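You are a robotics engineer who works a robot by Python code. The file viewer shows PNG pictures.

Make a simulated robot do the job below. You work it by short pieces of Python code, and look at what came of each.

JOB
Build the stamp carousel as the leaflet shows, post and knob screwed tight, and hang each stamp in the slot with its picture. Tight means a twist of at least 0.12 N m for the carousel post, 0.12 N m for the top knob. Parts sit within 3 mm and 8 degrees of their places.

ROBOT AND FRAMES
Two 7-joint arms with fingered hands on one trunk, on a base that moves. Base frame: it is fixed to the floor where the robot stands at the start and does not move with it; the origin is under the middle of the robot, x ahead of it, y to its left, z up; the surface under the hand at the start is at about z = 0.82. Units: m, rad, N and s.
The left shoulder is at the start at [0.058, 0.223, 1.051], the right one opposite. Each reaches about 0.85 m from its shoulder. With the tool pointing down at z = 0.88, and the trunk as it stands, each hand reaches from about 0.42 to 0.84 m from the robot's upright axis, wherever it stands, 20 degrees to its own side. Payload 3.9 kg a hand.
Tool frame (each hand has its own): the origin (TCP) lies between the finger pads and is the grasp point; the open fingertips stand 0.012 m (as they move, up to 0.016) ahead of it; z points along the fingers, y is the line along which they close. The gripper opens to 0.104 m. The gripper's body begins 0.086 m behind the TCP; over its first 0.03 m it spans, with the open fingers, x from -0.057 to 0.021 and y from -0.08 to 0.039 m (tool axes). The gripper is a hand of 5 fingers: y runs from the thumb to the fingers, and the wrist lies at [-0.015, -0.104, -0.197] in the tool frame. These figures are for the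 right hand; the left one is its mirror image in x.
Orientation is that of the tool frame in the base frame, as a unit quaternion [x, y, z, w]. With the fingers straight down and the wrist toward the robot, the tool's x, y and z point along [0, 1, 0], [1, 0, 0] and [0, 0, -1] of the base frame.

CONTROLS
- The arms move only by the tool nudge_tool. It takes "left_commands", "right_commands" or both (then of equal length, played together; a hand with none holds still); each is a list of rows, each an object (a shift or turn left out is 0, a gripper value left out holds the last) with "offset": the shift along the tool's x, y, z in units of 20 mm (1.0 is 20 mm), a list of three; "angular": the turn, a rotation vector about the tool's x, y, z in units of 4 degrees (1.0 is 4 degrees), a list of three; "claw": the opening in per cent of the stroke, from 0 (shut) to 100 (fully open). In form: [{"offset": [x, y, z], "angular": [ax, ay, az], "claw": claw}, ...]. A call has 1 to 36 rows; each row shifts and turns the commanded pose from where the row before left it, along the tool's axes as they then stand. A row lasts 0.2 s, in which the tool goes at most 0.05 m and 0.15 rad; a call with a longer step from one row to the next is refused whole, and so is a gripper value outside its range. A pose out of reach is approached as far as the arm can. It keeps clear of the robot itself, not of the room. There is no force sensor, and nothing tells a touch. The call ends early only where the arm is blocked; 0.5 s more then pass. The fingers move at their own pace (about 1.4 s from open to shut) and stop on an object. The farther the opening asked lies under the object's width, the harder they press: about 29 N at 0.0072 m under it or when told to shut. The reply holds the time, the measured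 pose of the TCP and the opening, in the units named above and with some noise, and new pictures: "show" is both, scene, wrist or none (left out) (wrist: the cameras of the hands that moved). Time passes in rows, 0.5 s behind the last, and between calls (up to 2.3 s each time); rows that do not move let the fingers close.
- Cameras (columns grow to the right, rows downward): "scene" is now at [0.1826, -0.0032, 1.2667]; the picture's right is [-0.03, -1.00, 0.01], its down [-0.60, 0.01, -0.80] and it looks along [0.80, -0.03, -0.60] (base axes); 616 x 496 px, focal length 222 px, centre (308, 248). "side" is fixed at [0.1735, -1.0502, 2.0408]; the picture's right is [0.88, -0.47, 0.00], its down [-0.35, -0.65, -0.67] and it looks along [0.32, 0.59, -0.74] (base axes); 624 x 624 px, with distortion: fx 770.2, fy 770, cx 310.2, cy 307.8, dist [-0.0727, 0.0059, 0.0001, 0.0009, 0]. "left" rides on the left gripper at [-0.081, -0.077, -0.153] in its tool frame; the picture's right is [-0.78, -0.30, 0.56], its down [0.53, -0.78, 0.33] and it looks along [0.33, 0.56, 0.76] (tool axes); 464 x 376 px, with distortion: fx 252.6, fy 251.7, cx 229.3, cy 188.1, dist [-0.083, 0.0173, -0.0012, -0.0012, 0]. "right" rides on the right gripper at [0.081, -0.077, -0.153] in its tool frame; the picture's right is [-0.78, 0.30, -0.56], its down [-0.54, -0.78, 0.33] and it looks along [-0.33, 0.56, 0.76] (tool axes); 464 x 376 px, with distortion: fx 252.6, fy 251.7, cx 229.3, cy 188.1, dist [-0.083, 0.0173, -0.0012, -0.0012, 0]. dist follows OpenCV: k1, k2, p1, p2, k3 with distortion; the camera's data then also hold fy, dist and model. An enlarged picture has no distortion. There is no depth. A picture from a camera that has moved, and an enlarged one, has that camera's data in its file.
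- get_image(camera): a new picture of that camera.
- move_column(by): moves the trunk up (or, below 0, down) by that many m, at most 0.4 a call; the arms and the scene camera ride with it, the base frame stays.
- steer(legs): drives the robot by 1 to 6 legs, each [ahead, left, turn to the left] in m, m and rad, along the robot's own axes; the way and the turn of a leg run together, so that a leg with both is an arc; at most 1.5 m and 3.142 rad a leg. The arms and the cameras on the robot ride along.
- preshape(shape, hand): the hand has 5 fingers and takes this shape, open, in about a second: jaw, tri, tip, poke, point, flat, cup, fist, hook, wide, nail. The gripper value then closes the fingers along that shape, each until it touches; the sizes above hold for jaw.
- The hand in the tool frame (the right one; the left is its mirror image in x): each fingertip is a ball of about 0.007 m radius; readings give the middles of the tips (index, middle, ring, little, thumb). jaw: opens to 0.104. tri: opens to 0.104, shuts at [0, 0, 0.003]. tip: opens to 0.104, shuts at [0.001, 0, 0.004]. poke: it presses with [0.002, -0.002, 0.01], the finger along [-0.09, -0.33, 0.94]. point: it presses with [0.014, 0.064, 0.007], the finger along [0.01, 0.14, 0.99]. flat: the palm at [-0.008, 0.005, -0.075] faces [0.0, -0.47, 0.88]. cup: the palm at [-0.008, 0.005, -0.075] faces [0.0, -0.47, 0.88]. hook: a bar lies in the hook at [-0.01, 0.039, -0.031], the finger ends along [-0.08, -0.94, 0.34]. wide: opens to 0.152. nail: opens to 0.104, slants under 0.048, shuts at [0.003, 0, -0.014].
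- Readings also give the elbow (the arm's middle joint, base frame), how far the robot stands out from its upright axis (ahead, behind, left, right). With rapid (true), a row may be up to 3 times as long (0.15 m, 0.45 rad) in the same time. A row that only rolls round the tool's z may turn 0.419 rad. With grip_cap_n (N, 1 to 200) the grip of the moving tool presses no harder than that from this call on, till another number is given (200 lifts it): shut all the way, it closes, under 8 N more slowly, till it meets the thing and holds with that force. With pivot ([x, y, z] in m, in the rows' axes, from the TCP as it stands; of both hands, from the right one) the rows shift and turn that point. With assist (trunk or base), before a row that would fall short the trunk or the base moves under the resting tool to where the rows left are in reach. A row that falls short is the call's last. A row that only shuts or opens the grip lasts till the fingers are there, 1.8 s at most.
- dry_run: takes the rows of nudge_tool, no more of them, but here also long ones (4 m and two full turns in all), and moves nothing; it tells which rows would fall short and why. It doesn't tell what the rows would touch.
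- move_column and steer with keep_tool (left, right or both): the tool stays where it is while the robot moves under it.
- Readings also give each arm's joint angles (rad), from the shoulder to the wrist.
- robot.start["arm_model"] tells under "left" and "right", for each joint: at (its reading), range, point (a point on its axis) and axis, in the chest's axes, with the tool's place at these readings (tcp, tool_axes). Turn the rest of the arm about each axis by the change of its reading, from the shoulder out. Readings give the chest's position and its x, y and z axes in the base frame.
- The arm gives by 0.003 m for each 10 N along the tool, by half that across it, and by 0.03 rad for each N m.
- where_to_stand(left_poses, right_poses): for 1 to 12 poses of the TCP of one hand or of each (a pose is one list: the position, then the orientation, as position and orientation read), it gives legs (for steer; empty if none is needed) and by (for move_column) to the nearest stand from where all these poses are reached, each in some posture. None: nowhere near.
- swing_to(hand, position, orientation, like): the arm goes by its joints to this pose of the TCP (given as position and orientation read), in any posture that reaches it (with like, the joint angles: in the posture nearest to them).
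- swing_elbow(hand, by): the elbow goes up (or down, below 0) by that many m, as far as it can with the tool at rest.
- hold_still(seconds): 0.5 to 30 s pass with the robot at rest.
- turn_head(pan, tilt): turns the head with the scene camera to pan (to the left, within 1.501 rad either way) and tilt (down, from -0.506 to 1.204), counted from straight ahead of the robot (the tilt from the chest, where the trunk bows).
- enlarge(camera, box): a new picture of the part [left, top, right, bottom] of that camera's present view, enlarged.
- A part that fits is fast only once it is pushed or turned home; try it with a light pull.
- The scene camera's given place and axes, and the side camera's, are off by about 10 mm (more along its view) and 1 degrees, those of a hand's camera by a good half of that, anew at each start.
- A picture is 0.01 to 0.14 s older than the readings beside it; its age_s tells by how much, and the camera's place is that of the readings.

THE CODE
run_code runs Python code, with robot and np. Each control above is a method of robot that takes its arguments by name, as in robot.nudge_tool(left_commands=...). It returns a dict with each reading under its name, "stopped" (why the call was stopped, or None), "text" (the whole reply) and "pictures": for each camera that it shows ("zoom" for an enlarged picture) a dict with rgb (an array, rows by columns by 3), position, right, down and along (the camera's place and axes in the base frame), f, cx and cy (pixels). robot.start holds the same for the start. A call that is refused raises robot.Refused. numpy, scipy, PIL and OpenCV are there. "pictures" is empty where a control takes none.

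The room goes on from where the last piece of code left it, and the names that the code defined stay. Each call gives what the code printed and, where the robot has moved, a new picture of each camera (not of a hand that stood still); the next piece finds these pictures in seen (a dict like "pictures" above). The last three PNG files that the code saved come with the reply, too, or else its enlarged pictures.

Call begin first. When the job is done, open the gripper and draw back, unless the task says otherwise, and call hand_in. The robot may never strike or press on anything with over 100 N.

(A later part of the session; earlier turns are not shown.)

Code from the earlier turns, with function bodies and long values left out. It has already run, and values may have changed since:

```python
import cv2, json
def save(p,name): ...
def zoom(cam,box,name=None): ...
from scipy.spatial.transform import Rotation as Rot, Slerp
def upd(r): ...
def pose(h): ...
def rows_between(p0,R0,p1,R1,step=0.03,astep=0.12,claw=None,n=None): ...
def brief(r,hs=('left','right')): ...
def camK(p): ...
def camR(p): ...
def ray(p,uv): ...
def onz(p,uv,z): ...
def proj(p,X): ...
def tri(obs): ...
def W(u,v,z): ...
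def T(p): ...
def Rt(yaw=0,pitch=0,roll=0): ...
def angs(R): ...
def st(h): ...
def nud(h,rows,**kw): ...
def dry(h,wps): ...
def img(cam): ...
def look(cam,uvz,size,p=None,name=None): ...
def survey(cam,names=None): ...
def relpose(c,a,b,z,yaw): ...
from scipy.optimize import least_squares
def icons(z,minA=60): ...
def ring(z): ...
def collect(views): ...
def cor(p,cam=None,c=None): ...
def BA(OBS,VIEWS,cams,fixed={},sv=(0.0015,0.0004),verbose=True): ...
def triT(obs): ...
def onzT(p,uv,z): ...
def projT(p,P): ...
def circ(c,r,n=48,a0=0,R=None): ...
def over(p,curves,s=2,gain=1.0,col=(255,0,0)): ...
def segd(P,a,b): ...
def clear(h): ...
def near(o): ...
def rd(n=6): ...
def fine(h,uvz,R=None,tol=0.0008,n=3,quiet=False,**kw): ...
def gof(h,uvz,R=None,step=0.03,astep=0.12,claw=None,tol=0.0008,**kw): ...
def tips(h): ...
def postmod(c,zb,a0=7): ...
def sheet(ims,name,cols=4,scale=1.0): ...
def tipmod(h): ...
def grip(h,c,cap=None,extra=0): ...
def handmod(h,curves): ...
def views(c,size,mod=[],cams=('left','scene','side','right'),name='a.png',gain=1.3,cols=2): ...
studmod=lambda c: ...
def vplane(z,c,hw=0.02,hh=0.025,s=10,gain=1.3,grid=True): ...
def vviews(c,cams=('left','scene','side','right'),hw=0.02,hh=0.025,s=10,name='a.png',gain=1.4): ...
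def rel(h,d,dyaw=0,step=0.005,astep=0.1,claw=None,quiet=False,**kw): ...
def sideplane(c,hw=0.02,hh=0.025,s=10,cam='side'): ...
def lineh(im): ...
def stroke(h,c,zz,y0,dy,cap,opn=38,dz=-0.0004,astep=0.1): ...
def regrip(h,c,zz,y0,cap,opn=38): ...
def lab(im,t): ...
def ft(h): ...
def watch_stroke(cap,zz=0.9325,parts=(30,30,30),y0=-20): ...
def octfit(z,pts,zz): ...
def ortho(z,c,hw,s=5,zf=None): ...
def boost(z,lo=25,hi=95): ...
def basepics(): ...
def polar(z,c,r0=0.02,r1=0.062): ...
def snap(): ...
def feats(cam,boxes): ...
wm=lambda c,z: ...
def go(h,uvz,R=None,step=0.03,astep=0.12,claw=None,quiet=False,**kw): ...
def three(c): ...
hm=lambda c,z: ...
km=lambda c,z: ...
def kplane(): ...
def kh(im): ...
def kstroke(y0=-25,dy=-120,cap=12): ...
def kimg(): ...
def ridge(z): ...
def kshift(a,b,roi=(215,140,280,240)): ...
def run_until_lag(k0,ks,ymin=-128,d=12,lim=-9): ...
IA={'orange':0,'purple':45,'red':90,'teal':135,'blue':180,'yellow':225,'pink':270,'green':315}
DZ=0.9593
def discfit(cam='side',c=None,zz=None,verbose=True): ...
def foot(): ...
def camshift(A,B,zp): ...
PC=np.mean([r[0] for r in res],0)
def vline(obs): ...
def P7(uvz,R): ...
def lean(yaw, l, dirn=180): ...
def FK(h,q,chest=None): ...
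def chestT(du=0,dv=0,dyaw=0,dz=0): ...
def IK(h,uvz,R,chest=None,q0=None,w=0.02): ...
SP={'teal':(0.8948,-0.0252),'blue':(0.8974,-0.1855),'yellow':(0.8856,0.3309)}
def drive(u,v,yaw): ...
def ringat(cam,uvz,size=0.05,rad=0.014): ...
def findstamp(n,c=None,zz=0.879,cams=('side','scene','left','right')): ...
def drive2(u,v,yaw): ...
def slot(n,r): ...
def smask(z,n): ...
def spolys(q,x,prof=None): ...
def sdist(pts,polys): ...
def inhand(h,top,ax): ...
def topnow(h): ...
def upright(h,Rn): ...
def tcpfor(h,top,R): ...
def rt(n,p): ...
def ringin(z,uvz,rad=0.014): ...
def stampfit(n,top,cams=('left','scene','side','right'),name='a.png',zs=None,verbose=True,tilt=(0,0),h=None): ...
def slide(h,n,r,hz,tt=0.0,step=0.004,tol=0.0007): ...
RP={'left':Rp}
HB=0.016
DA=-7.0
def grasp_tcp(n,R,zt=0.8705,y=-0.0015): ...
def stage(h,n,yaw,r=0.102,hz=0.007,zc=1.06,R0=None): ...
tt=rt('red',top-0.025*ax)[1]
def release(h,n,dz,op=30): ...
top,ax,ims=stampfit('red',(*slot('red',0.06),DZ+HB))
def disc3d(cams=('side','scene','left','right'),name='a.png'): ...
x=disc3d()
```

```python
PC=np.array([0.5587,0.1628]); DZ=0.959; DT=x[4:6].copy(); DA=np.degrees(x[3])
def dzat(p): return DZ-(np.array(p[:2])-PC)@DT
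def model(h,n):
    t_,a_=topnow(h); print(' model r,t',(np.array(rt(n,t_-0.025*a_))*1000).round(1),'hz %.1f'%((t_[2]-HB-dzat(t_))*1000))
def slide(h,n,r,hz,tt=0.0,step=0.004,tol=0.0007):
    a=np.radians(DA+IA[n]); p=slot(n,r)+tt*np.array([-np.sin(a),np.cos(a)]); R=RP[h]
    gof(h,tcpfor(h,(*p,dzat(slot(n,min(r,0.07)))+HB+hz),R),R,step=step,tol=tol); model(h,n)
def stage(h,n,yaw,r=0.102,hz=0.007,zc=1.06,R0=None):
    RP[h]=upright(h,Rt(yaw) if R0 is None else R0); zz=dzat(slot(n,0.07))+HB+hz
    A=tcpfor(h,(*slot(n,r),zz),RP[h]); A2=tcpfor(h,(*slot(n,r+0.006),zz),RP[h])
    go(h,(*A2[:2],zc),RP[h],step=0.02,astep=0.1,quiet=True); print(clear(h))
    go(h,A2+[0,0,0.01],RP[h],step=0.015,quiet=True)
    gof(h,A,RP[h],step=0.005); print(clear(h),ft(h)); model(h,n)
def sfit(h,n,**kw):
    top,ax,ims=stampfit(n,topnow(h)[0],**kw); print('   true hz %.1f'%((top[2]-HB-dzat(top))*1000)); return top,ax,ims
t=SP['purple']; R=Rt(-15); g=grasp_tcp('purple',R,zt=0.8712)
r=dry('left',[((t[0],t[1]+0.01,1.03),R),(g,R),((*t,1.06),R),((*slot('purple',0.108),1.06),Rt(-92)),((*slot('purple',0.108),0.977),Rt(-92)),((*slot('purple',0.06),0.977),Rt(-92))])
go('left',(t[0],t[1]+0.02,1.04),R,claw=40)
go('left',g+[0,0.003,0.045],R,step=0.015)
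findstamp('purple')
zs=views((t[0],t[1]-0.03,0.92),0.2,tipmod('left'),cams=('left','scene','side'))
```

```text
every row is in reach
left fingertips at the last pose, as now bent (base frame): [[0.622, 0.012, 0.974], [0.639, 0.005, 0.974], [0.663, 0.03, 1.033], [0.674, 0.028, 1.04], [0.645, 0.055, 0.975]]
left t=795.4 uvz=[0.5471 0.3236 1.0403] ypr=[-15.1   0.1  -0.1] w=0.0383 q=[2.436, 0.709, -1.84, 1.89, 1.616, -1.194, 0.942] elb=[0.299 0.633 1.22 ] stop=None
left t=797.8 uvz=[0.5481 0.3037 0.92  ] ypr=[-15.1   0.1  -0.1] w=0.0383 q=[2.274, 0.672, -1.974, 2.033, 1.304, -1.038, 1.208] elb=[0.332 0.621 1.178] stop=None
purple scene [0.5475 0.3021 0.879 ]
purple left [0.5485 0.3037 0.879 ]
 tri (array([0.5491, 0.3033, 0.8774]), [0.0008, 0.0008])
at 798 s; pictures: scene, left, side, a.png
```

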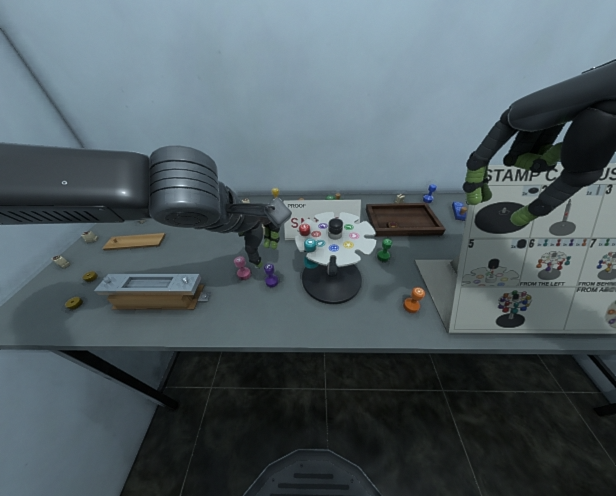

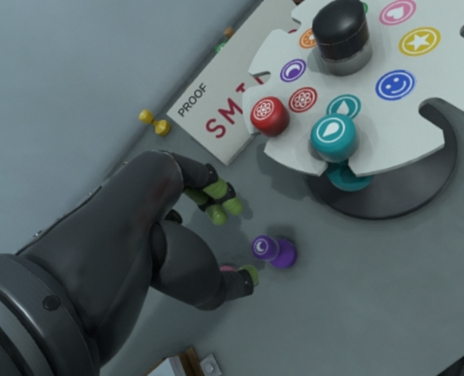

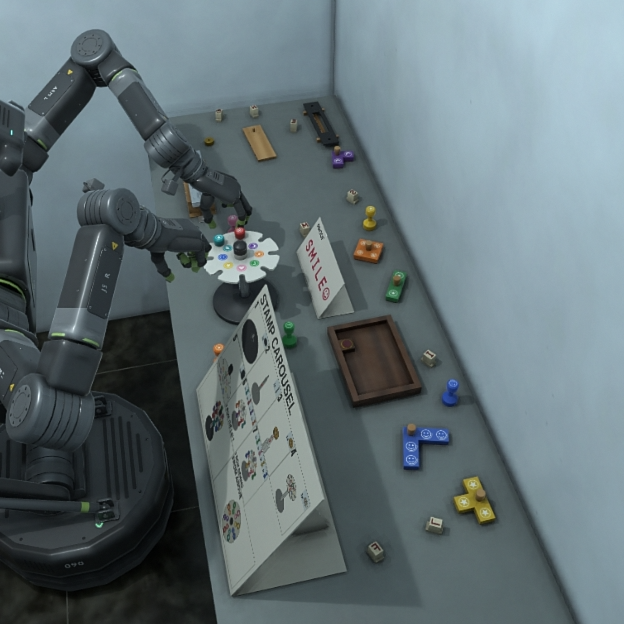

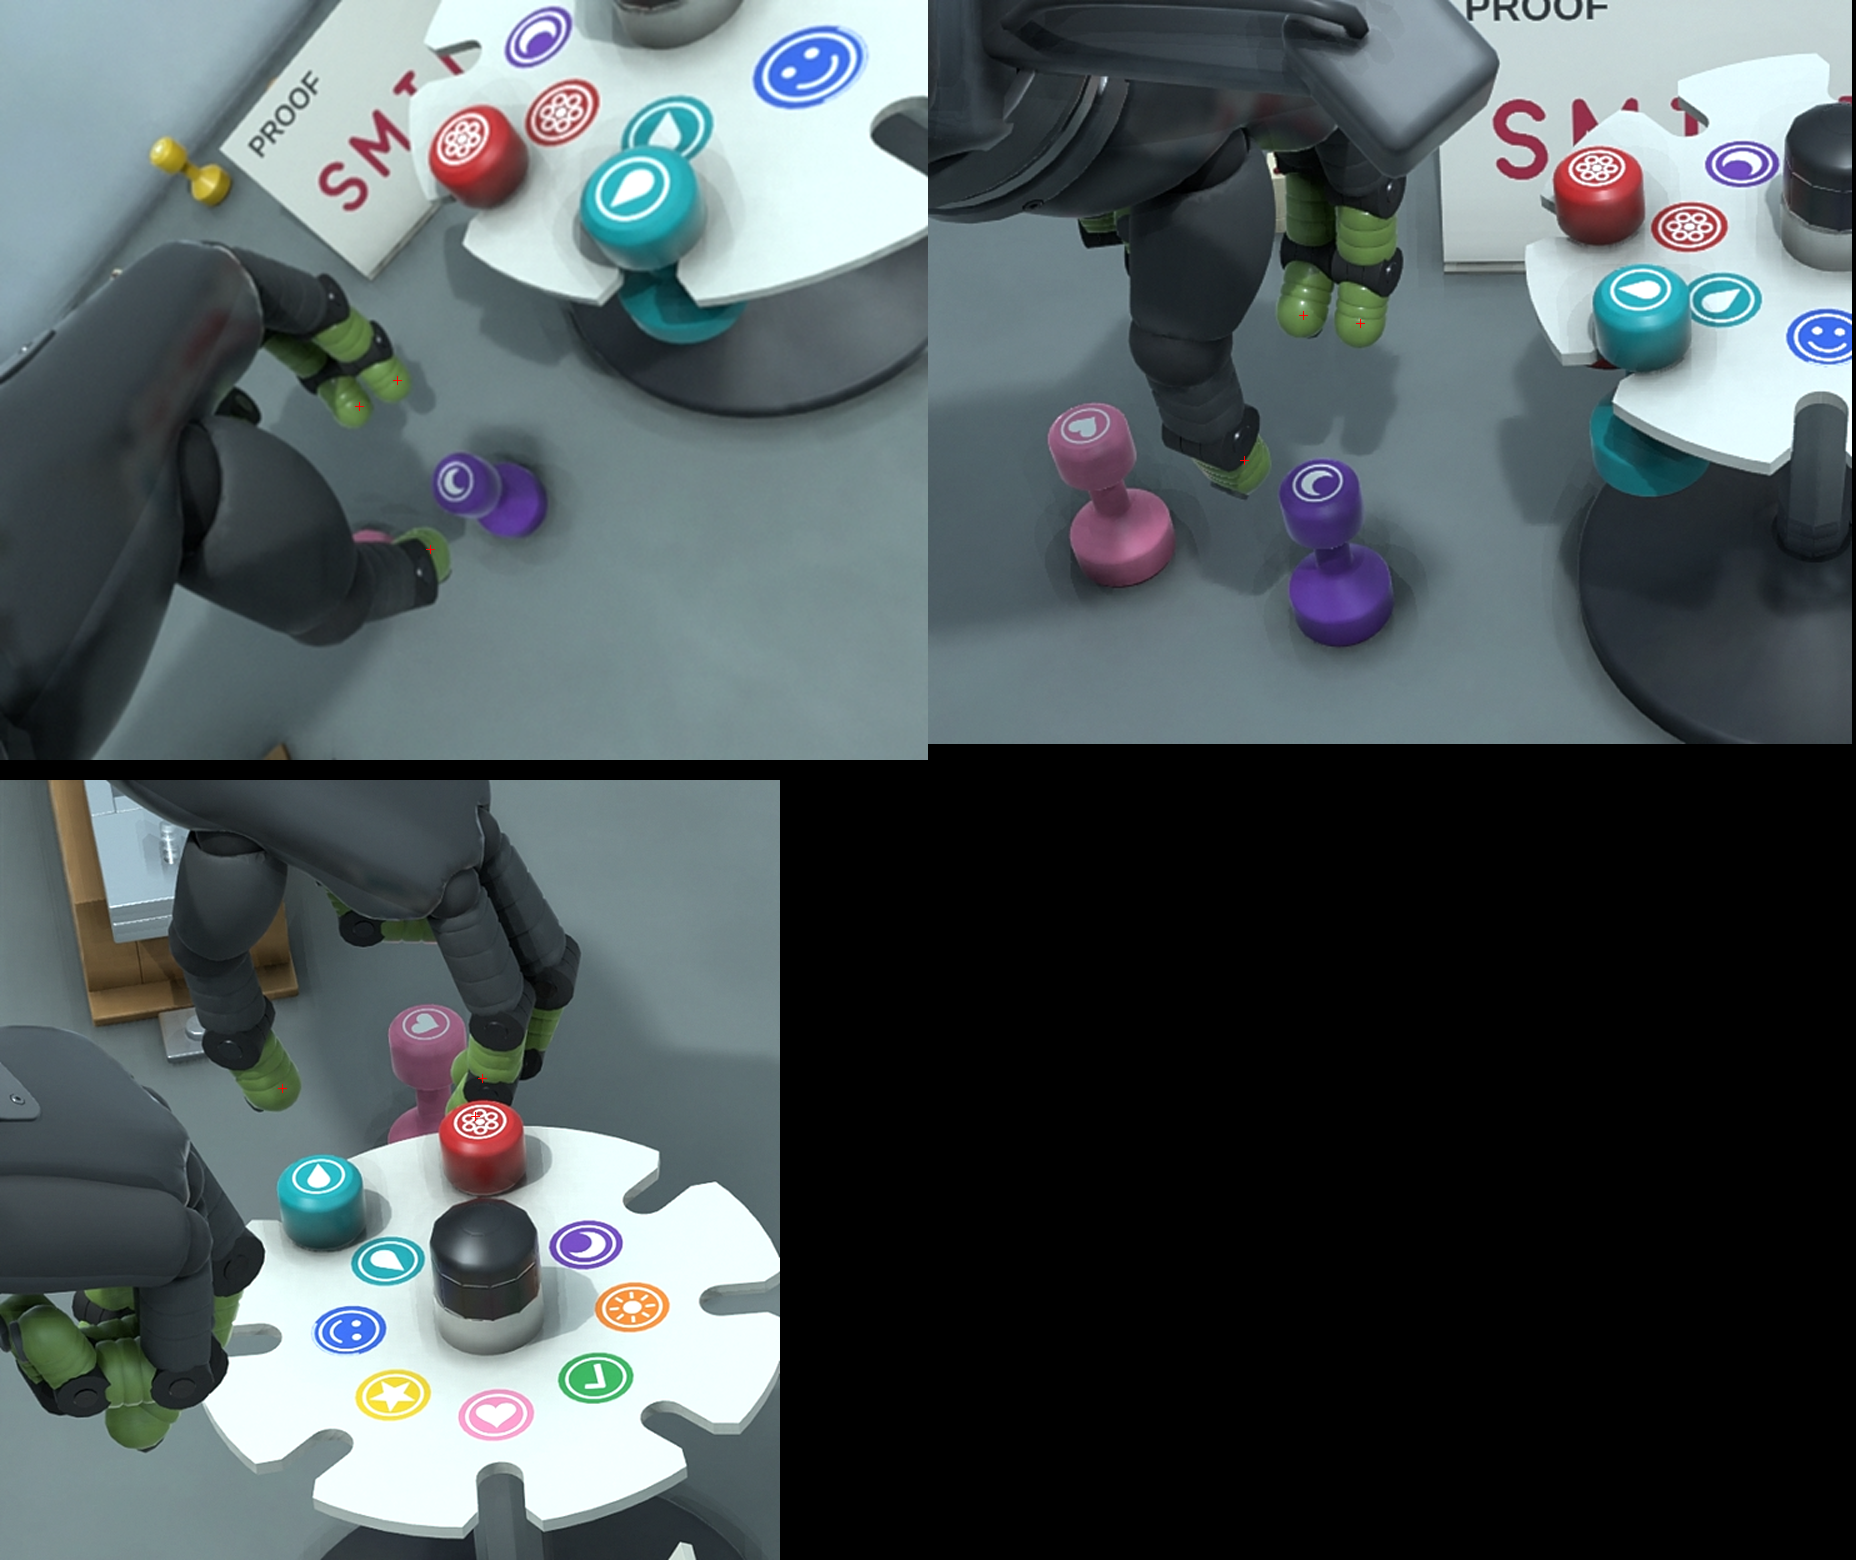

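```python
def pick(h,n,R,zt=0.8712,y=-0.0015,cap=6,cams=('left','scene','side','right')):
    g=grasp_tcp(n,R,zt,y); t=SP[n]
    gof(h,g+[0,0,0.02],R,step=0.01,tol=0.001)
    gof(h,g,R,step=0.006); print(tips(h)[[0,1,4]].round(4).tolist())
    grip(h,0,cap=cap,extra=3)
    rel(h,(0,0,0.012),step=0.004); print(ft(h))
    top,ax,ims=stampfit(n,(*t,0.891),cams=cams); inhand(h,top,ax)
SP['purple']=(0.5483,0.3034)
pick('left','purple',R)
```

```text
left t=799.0 uvz=[0.5494 0.3036 0.8945] ypr=[-15.1   0.1  -0.1] w=0.0383 q=[2.217, 0.663, -2.009, 2.035, 1.22, -1.004, 1.253] elb=[0.339 0.619 1.169] stop=None
left t=802.3 uvz=[0.5487 0.3022 0.8773] ypr=[-14.8  -0.1   0.3] w=0.0383 q=[2.175, 0.649, -2.016, 2.04, 1.161, -1.005, 1.295] elb=[0.347 0.613 1.159] stop=None
[[0.5736, 0.2873, 0.873], [0.5781, 0.304, 0.8721], [0.5221, 0.3097, 0.8744]]
grip left 0.0137 [[-0.0086, 0.0147, 0.0041], [0.0094, 0.0135, 0.0038], [0.0006, -0.0176, 0.003]]
left t=805.5 uvz=[0.5482 0.3023 0.8877] ypr=[-14.8  -0.1   0.3] w=0.0140 q=[2.22, 0.649, -2.019, 2.042, 1.208, -1.007, 1.279] elb=[0.341 0.616 1.165] stop=None
[[-9.0, 14.1, 4.9], [9.4, 13.5, 3.8], [0.6, -17.6, 3.0]]
purple top [0.5499 0.3019 0.8903] tilt [ 2.3 -2. ] neck r,t [ 77.9 116.7] head over disc -84.7  left 92/190(out 0) scene 104/222(out 0) right 77/174(out 8) rings ['left']
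in hand [ 0.1  1.7 -2.6] [-0.017  0.046 -0.999]
at 806 s; pictures: scene, left, side, a.png
```

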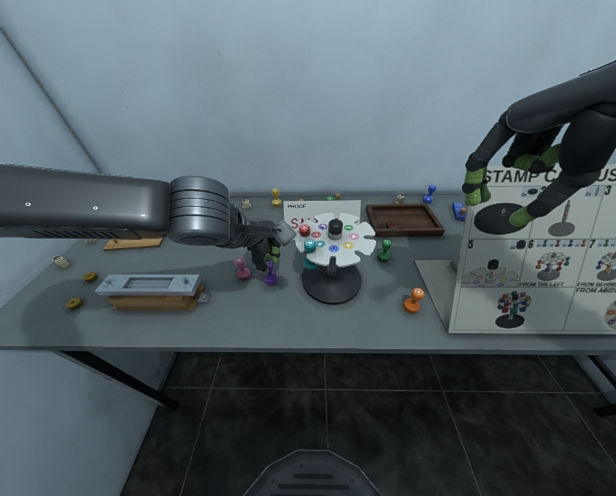

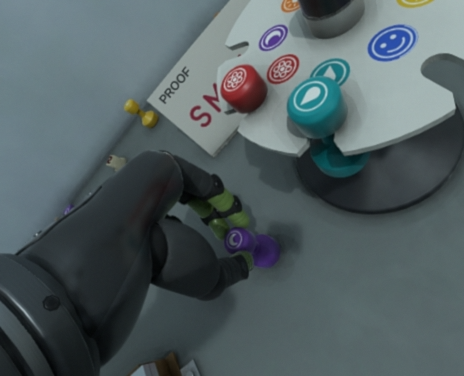

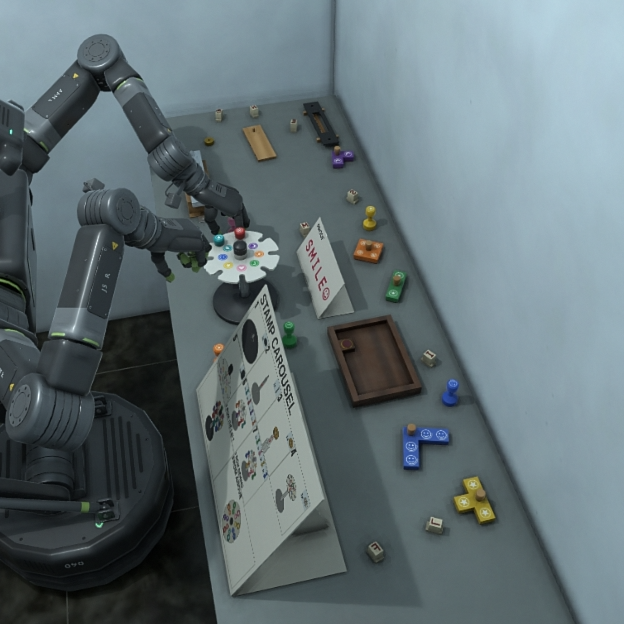

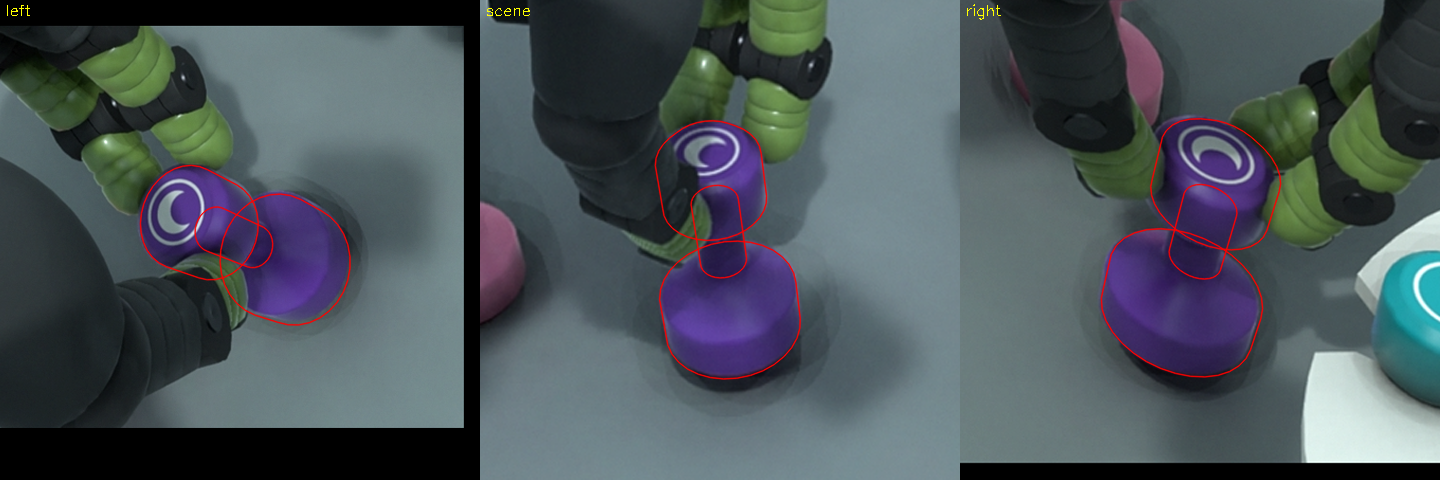

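```python
go('left',(0.548,0.305,0.93),R,step=0.012,quiet=True)
go('left',(0.55,0.31,1.05),R,step=0.02,quiet=True)
stage('left','purple',-92,zc=1.05)
top,ax,ims=sfit('left','purple')
x=disc3d(name=None)
print(tips('left')[[0,1,4]])
```

```text
leaflet: forearm 0.424 hand 0.281 cam 0.377 | wall elbow 0.456
left t=817.1 uvz=[0.6395 0.2275 0.9772] ypr=[-92.1   2.9  -1.3] w=0.0135 q=[1.894, 0.284, -1.447, 0.925, 2.164, -1.396, -0.941] elb=[0.419 0.506 1.103] stop=None
leaflet: forearm 0.401 hand 0.276 cam 0.362 | wall elbow 0.424 [[-8.5, 13.9, 4.2], [8.8, 14.6, 4.0], [1.4, -17.0, 3.3]]
 model r,t [102.4   0.5] hz 6.3
purple top [0.6409 0.2283 0.9796] tilt [3.1 0.7] neck r,t [103.8   2.1] head over disc 4.6  left 92/181(out 0) scene 35/164(out 0) side 12/161(out 20) right 36/175(out 16) rings ['left', 'scene']
   true hz 6.1
disc3d c [0.5607 0.1622 0.9581] ang -7.29 tilt [-0.65  2.12] inl 22 / 23 {'left': [-0.1, -0.7], 'right': [-1.1, 0.2], 'scene': [-0.3, -0.7], 'side': [1.7, 0.1]}
[[0.6304 0.2138 0.9739]
 [0.6476 0.2124 0.9737]
 [0.6414 0.2443 0.973 ]]
at 817 s; pictures: scene, left, side, a.png
```

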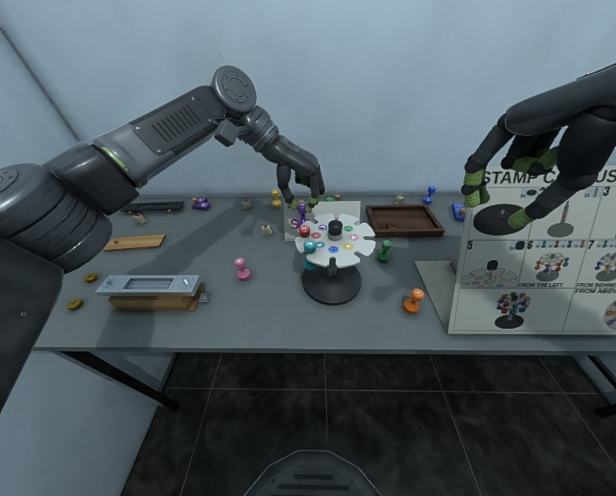

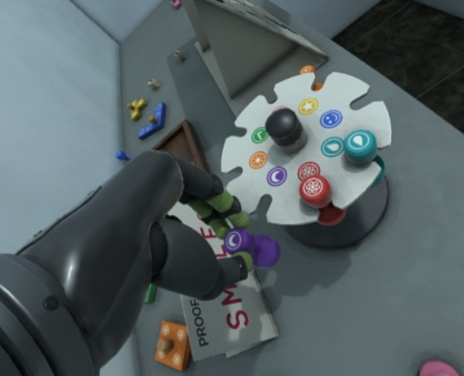

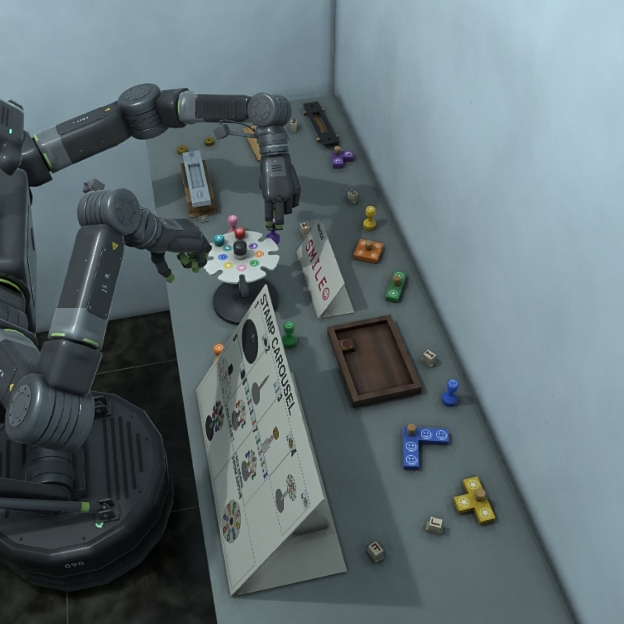

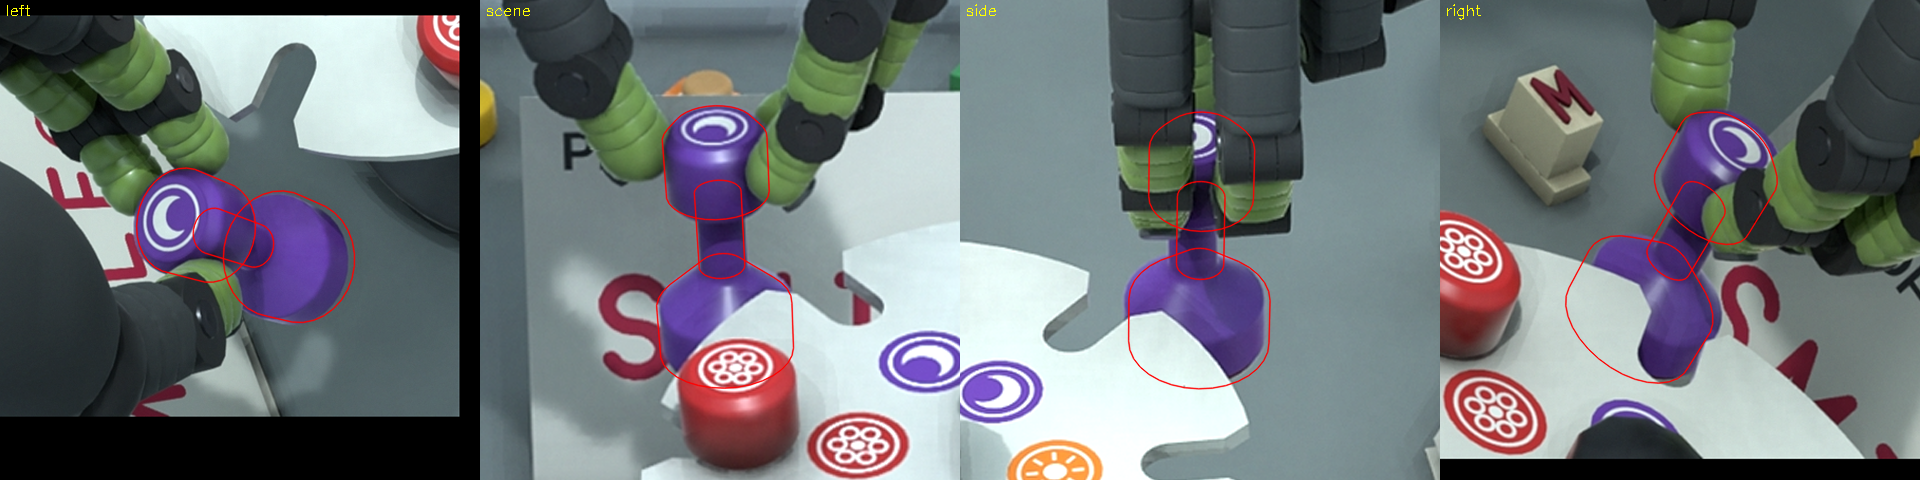

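```python
def disccam(k,verbose=True):
    z=look(k,(*PC,DZ),0.15)
    if z is None: return None
    P=[];Q=[]
    for n,l in icons(z).items():
        for uv,A in l:
            p=onzT(z,uv,dzat(slot(n,0.037)))[:2]
            if np.linalg.norm(p-slot(n,0.037))<0.007: P.append(p);Q.append(0.037*np.exp(1j*np.radians(IA[n])))
    if len(P)<2: return None
    P=np.array(P)@[1,1j];Q=np.array(Q)
    def f(x): d=(Q*np.exp(1j*x[2])+x[0]+1j*x[1]-P)/0.0003; return np.r_[d.real,d.imag]
    s=least_squares(f,[*PC,np.radians(DA)],loss='cauchy'); e=np.abs(s.fun).reshape(2,-1).max(0)
    if verbose: print(k,'disc',s.x[:2].round(4),'ang %.2f'%np.degrees(s.x[2]),'n',(e<2).sum(),'/',len(e))
    return s.x[:2],np.degrees(s.x[2])
def circum(h):
    P=tips(h)[[0,1,4]]; A=2*(P[1:,:2]-P[0,:2]); b=(P[1:,:2]**2).sum(1)-(P[0,:2]**2).sum(); c=np.linalg.solve(A,b); return c,np.linalg.norm(c-P[0,:2])
for k in ['left','scene','side','right']: disccam(k)
print(circum('left'))
inhand('left',top,ax); RP['left']=upright('left',Rt(-92))
slide('left','purple',0.088,0.0065,tt=0.0)
top,ax,ims=sfit('left','purple'); print(circum('left'))
for k in ['left','scene']: disccam(k)
```

```text
left disc [0.5611 0.1638] ang -7.23 n 4 / 4
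scene disc [0.5587 0.1622] ang -7.20 n 6 / 6
side disc [0.559 0.162] ang -7.28 n 7 / 7
right disc [0.5613 0.1617] ang -7.26 n 6 / 6
(array([0.6401, 0.2275]), np.float64(0.016835803091225822))
in hand [ 1.3 -0.7 -2.4] [ 0.032  0.036 -0.999]
left t=820.2 uvz=[0.6266 0.2156 0.9794] ypr=[-92.4   2.2   2. ] w=0.0129 q=[1.908, 0.326, -1.477, 1.073, 2.142, -1.299, -0.883] elb=[0.408 0.518 1.108] stop=None
 model r,t [87.5 -0.1] hz 8.1
purple top [0.6275 0.2153 0.9804] tilt [1.8 1.5] neck r,t [85.6 -0.6] head over disc 5.4  left 38/155(out 25) scene 43/166(out 1) side 34/240(out 9) right 29/179(out 17) rings ['left', 'scene']
   true hz 6.6
(array([0.6274, 0.2152]), np.float64(0.016600344398802303))
left disc [0.5613 0.1622] ang -7.15 n 4 / 4
scene disc [0.5587 0.1622] ang -7.20 n 6 / 6
at 820 s; pictures: scene, left, side, a.png
```

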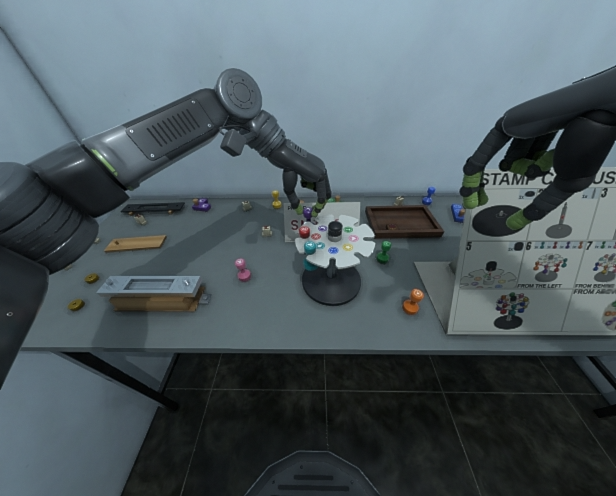

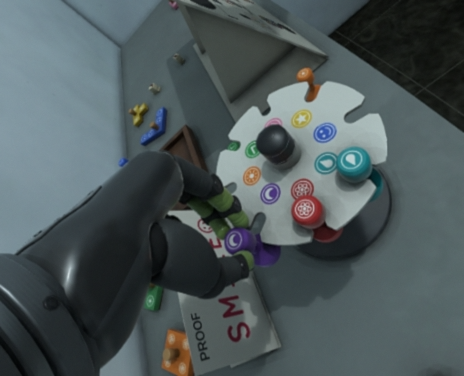

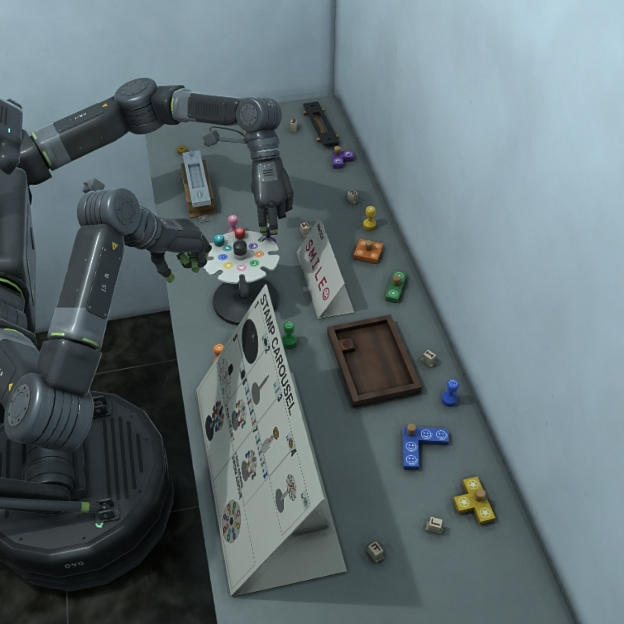

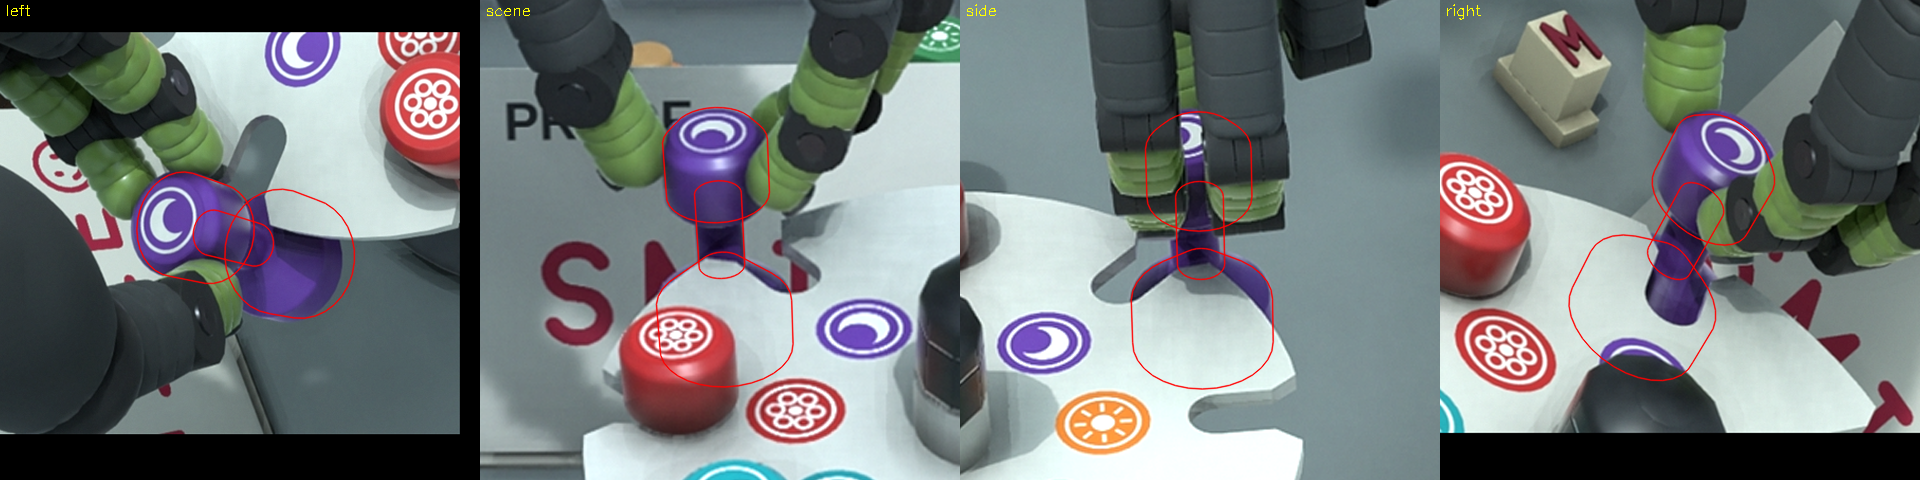

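```python
slide('left','purple',0.073,0.0065,tt=-0.0008,step=0.003)
top,ax,ims=sfit('left','purple',name=None); a=disccam('side')
if abs(a[1]-DA)<2.5:
    slide('left','purple',0.0605,0.0065,tt=-0.0008,step=0.003)
    top,ax,ims2=sfit('left','purple',name=None); ims+=ims2
    for k in ['side','scene','left']: disccam(k)
sheet(ims,'a.png',4); print(ft('left'),tips('left')[[0,1,4]],circum('left'))
```

```text
left t=823.6 uvz=[0.616  0.2054 0.9783] ypr=[-92.4   2.1   1.6] w=0.0138 q=[1.909, 0.326, -1.473, 1.119, 2.131, -1.285, -0.838] elb=[0.41  0.517 1.108] stop=None
 model r,t [72.9 -1.5] hz 6.7
purple top [0.6166 0.2062 0.9806] tilt [ 2.4 -0.6] neck r,t [71.7 -0.2] head over disc 5.6  left 65/191(out 12) scene 40/210(out 7) side 26/156(out 14) right 17/154(out 27) rings ['left', 'scene']
   true hz 6.5
side disc [0.559  0.1619] ang -7.27 n 7 / 7
left t=827.0 uvz=[0.6054 0.1978 0.9787] ypr=[-91.9   2.4   2. ] w=0.0139 q=[1.911, 0.339, -1.471, 1.183, 2.112, -1.25, -0.784] elb=[0.408 0.523 1.109] stop=None
 model r,t [59.8 -1.2] hz 6.9
purple top [0.6057 0.1975 0.9831] tilt [-0.7  1.5] neck r,t [58.3 -2. ] head over disc 8.1  left 151/275(out 0) scene 26/206(out 7) side 11/107(out 16) right 24/160(out 12) rings ['left', 'scene', 'right']
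   true hz 8.9
side disc [0.5588 0.1616] ang -8.26 n 7 / 7
scene disc [0.5583 0.162 ] ang -8.68 n 6 / 6
left disc [0.56   0.1612] ang -8.44 n 3 / 3
[[-8.4, 13.8, 4.1], [9.2, 12.9, 4.3], [0.2, -16.1, 2.8]] [[0.5967 0.1841 0.9749]
 [0.6143 0.1844 0.9753]
 [0.6062 0.2137 0.9752]] (array([0.6053, 0.1977]), np.float64(0.016068668756681552))
at 827 s; pictures: scene, left, side, a.png
```

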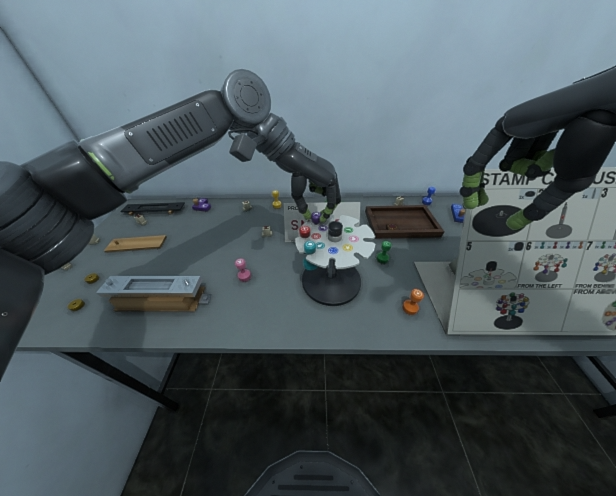

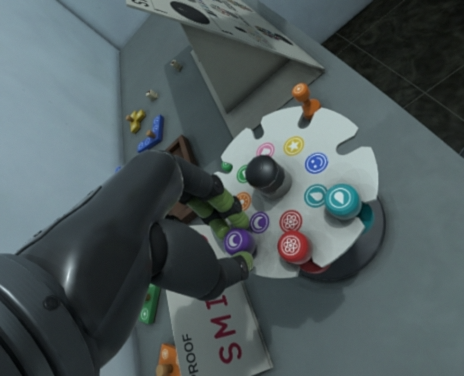

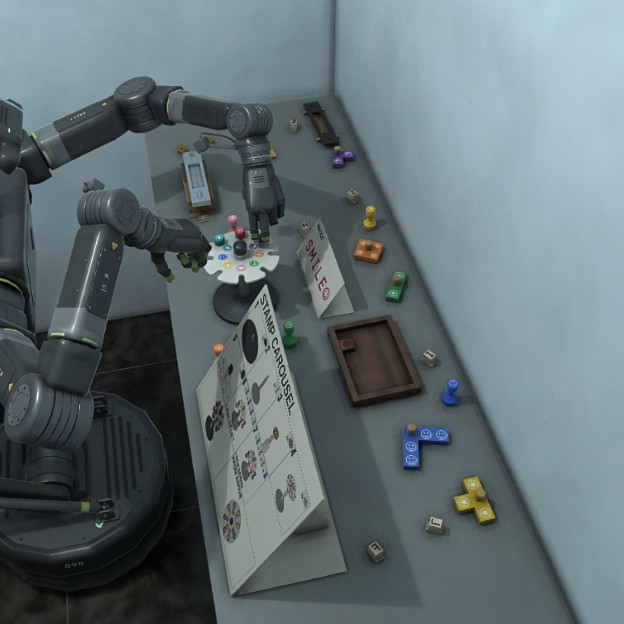

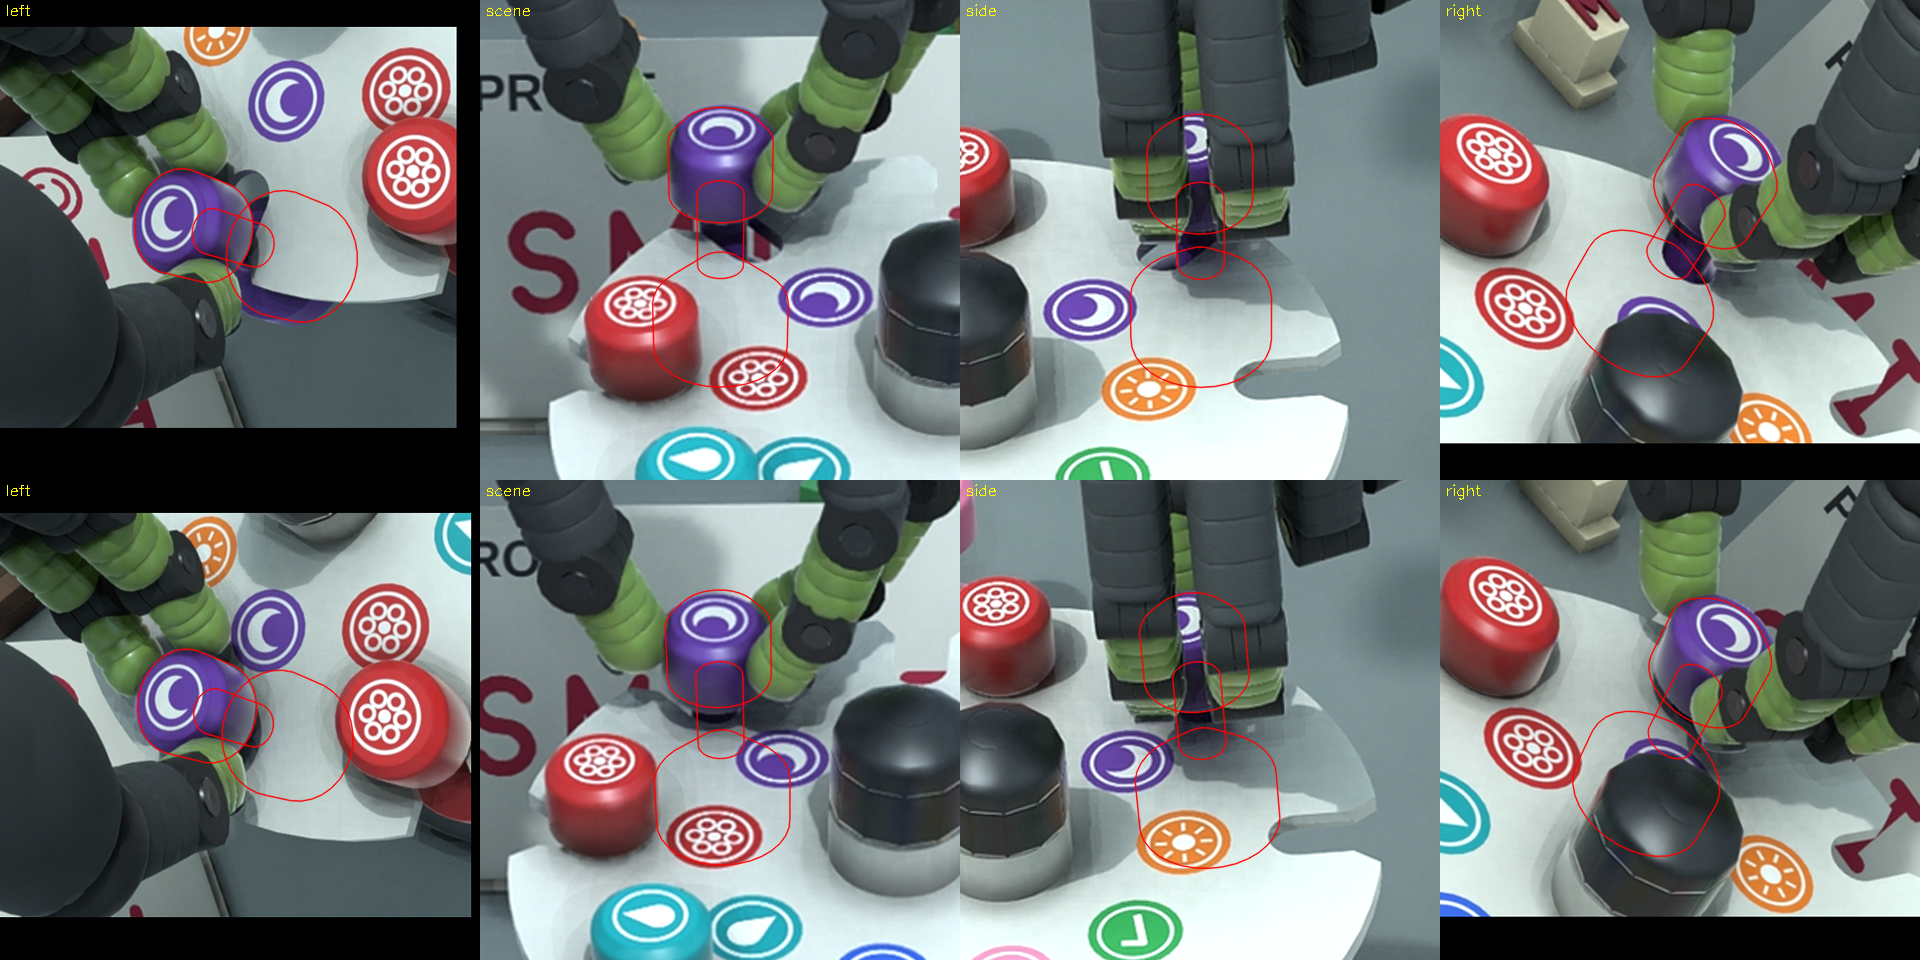

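```python
release('left','purple',0.0065)
go('left',(0.62,0.40,1.09),Rt(-60))
def upd_disc():
    global DA,DT,PC
    x=disc3d(name=None); DT=x[4:6].copy()
    a=disccam('side'); b=disccam('scene'); DA=np.degrees(x[3]); PC=(a[0]+b[0])/2
def hung(ns):
    for n in ns:
        out=[]
        for k in ['side','scene','left','right']:
            c=slot(n,0.06); zz=dzat(c)+HB; z,uv=ringat(k,(*c,zz))
            if uv is None: continue
            d=disccam(k,False)
            if d is None: continue
            p=onzT(z,uv,zz)[:2]-HB*DT-d[0]; a=np.radians(d[1]+IA[n])
            out.append('%s r%.1f t%.1f'%(k,1000*p@[np.cos(a),np.sin(a)],1000*p@[-np.sin(a),np.cos(a)]))
        print(n,' | '.join(out))
upd_disc(); hung(['teal','red','purple'])
zs=views((*PC,0.95),0.17)
```

```text
tips z [0.9696 0.97   0.9699]
[[-7.6, 22.6, 4.4], [8.8, 22.7, 4.0], [0.8, -23.3, 2.8]]
left t=833.6 uvz=[0.6053 0.1975 1.0505] ypr=[-91.9   1.8   1.8] w=0.0286 q=[2.025, 0.278, -1.429, 1.045, 2.162, -1.386, -0.775] elb=[0.404 0.5   1.151] stop=None
left t=835.9 uvz=[0.6212 0.4006 1.0892] ypr=[-59.9   0.4  -0.3] w=0.0287 q=[2.19, 0.702, -1.557, 1.204, 2.096, -1.391, -0.463] elb=[0.332 0.625 1.165] stop=None
disc3d c [0.5592 0.1622 0.9587] ang -8.47 tilt [0.24 2.26] inl 21 / 23 {'left': [2.5, -1.9], 'right': [-0.5, -0.2], 'scene': [-0.2, -0.1], 'side': [0.2, -0.0]}
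side disc [0.5589 0.1619] ang -8.46 n 7 / 7
scene disc [0.5587 0.1621] ang -8.45 n 6 / 6
teal side r61.0 t-1.0 | scene r59.3 t-1.2 | right r60.1 t-1.2
red side r60.7 t-0.8 | scene r59.7 t-2.2 | left r58.6 t-1.1 | right r60.3 t-1.7
purple side r60.2 t1.4 | scene r60.7 t-0.4 | left r59.0 t-0.4 | right r60.7 t0.3
at 836 s; pictures: scene, left, side, a.png
```

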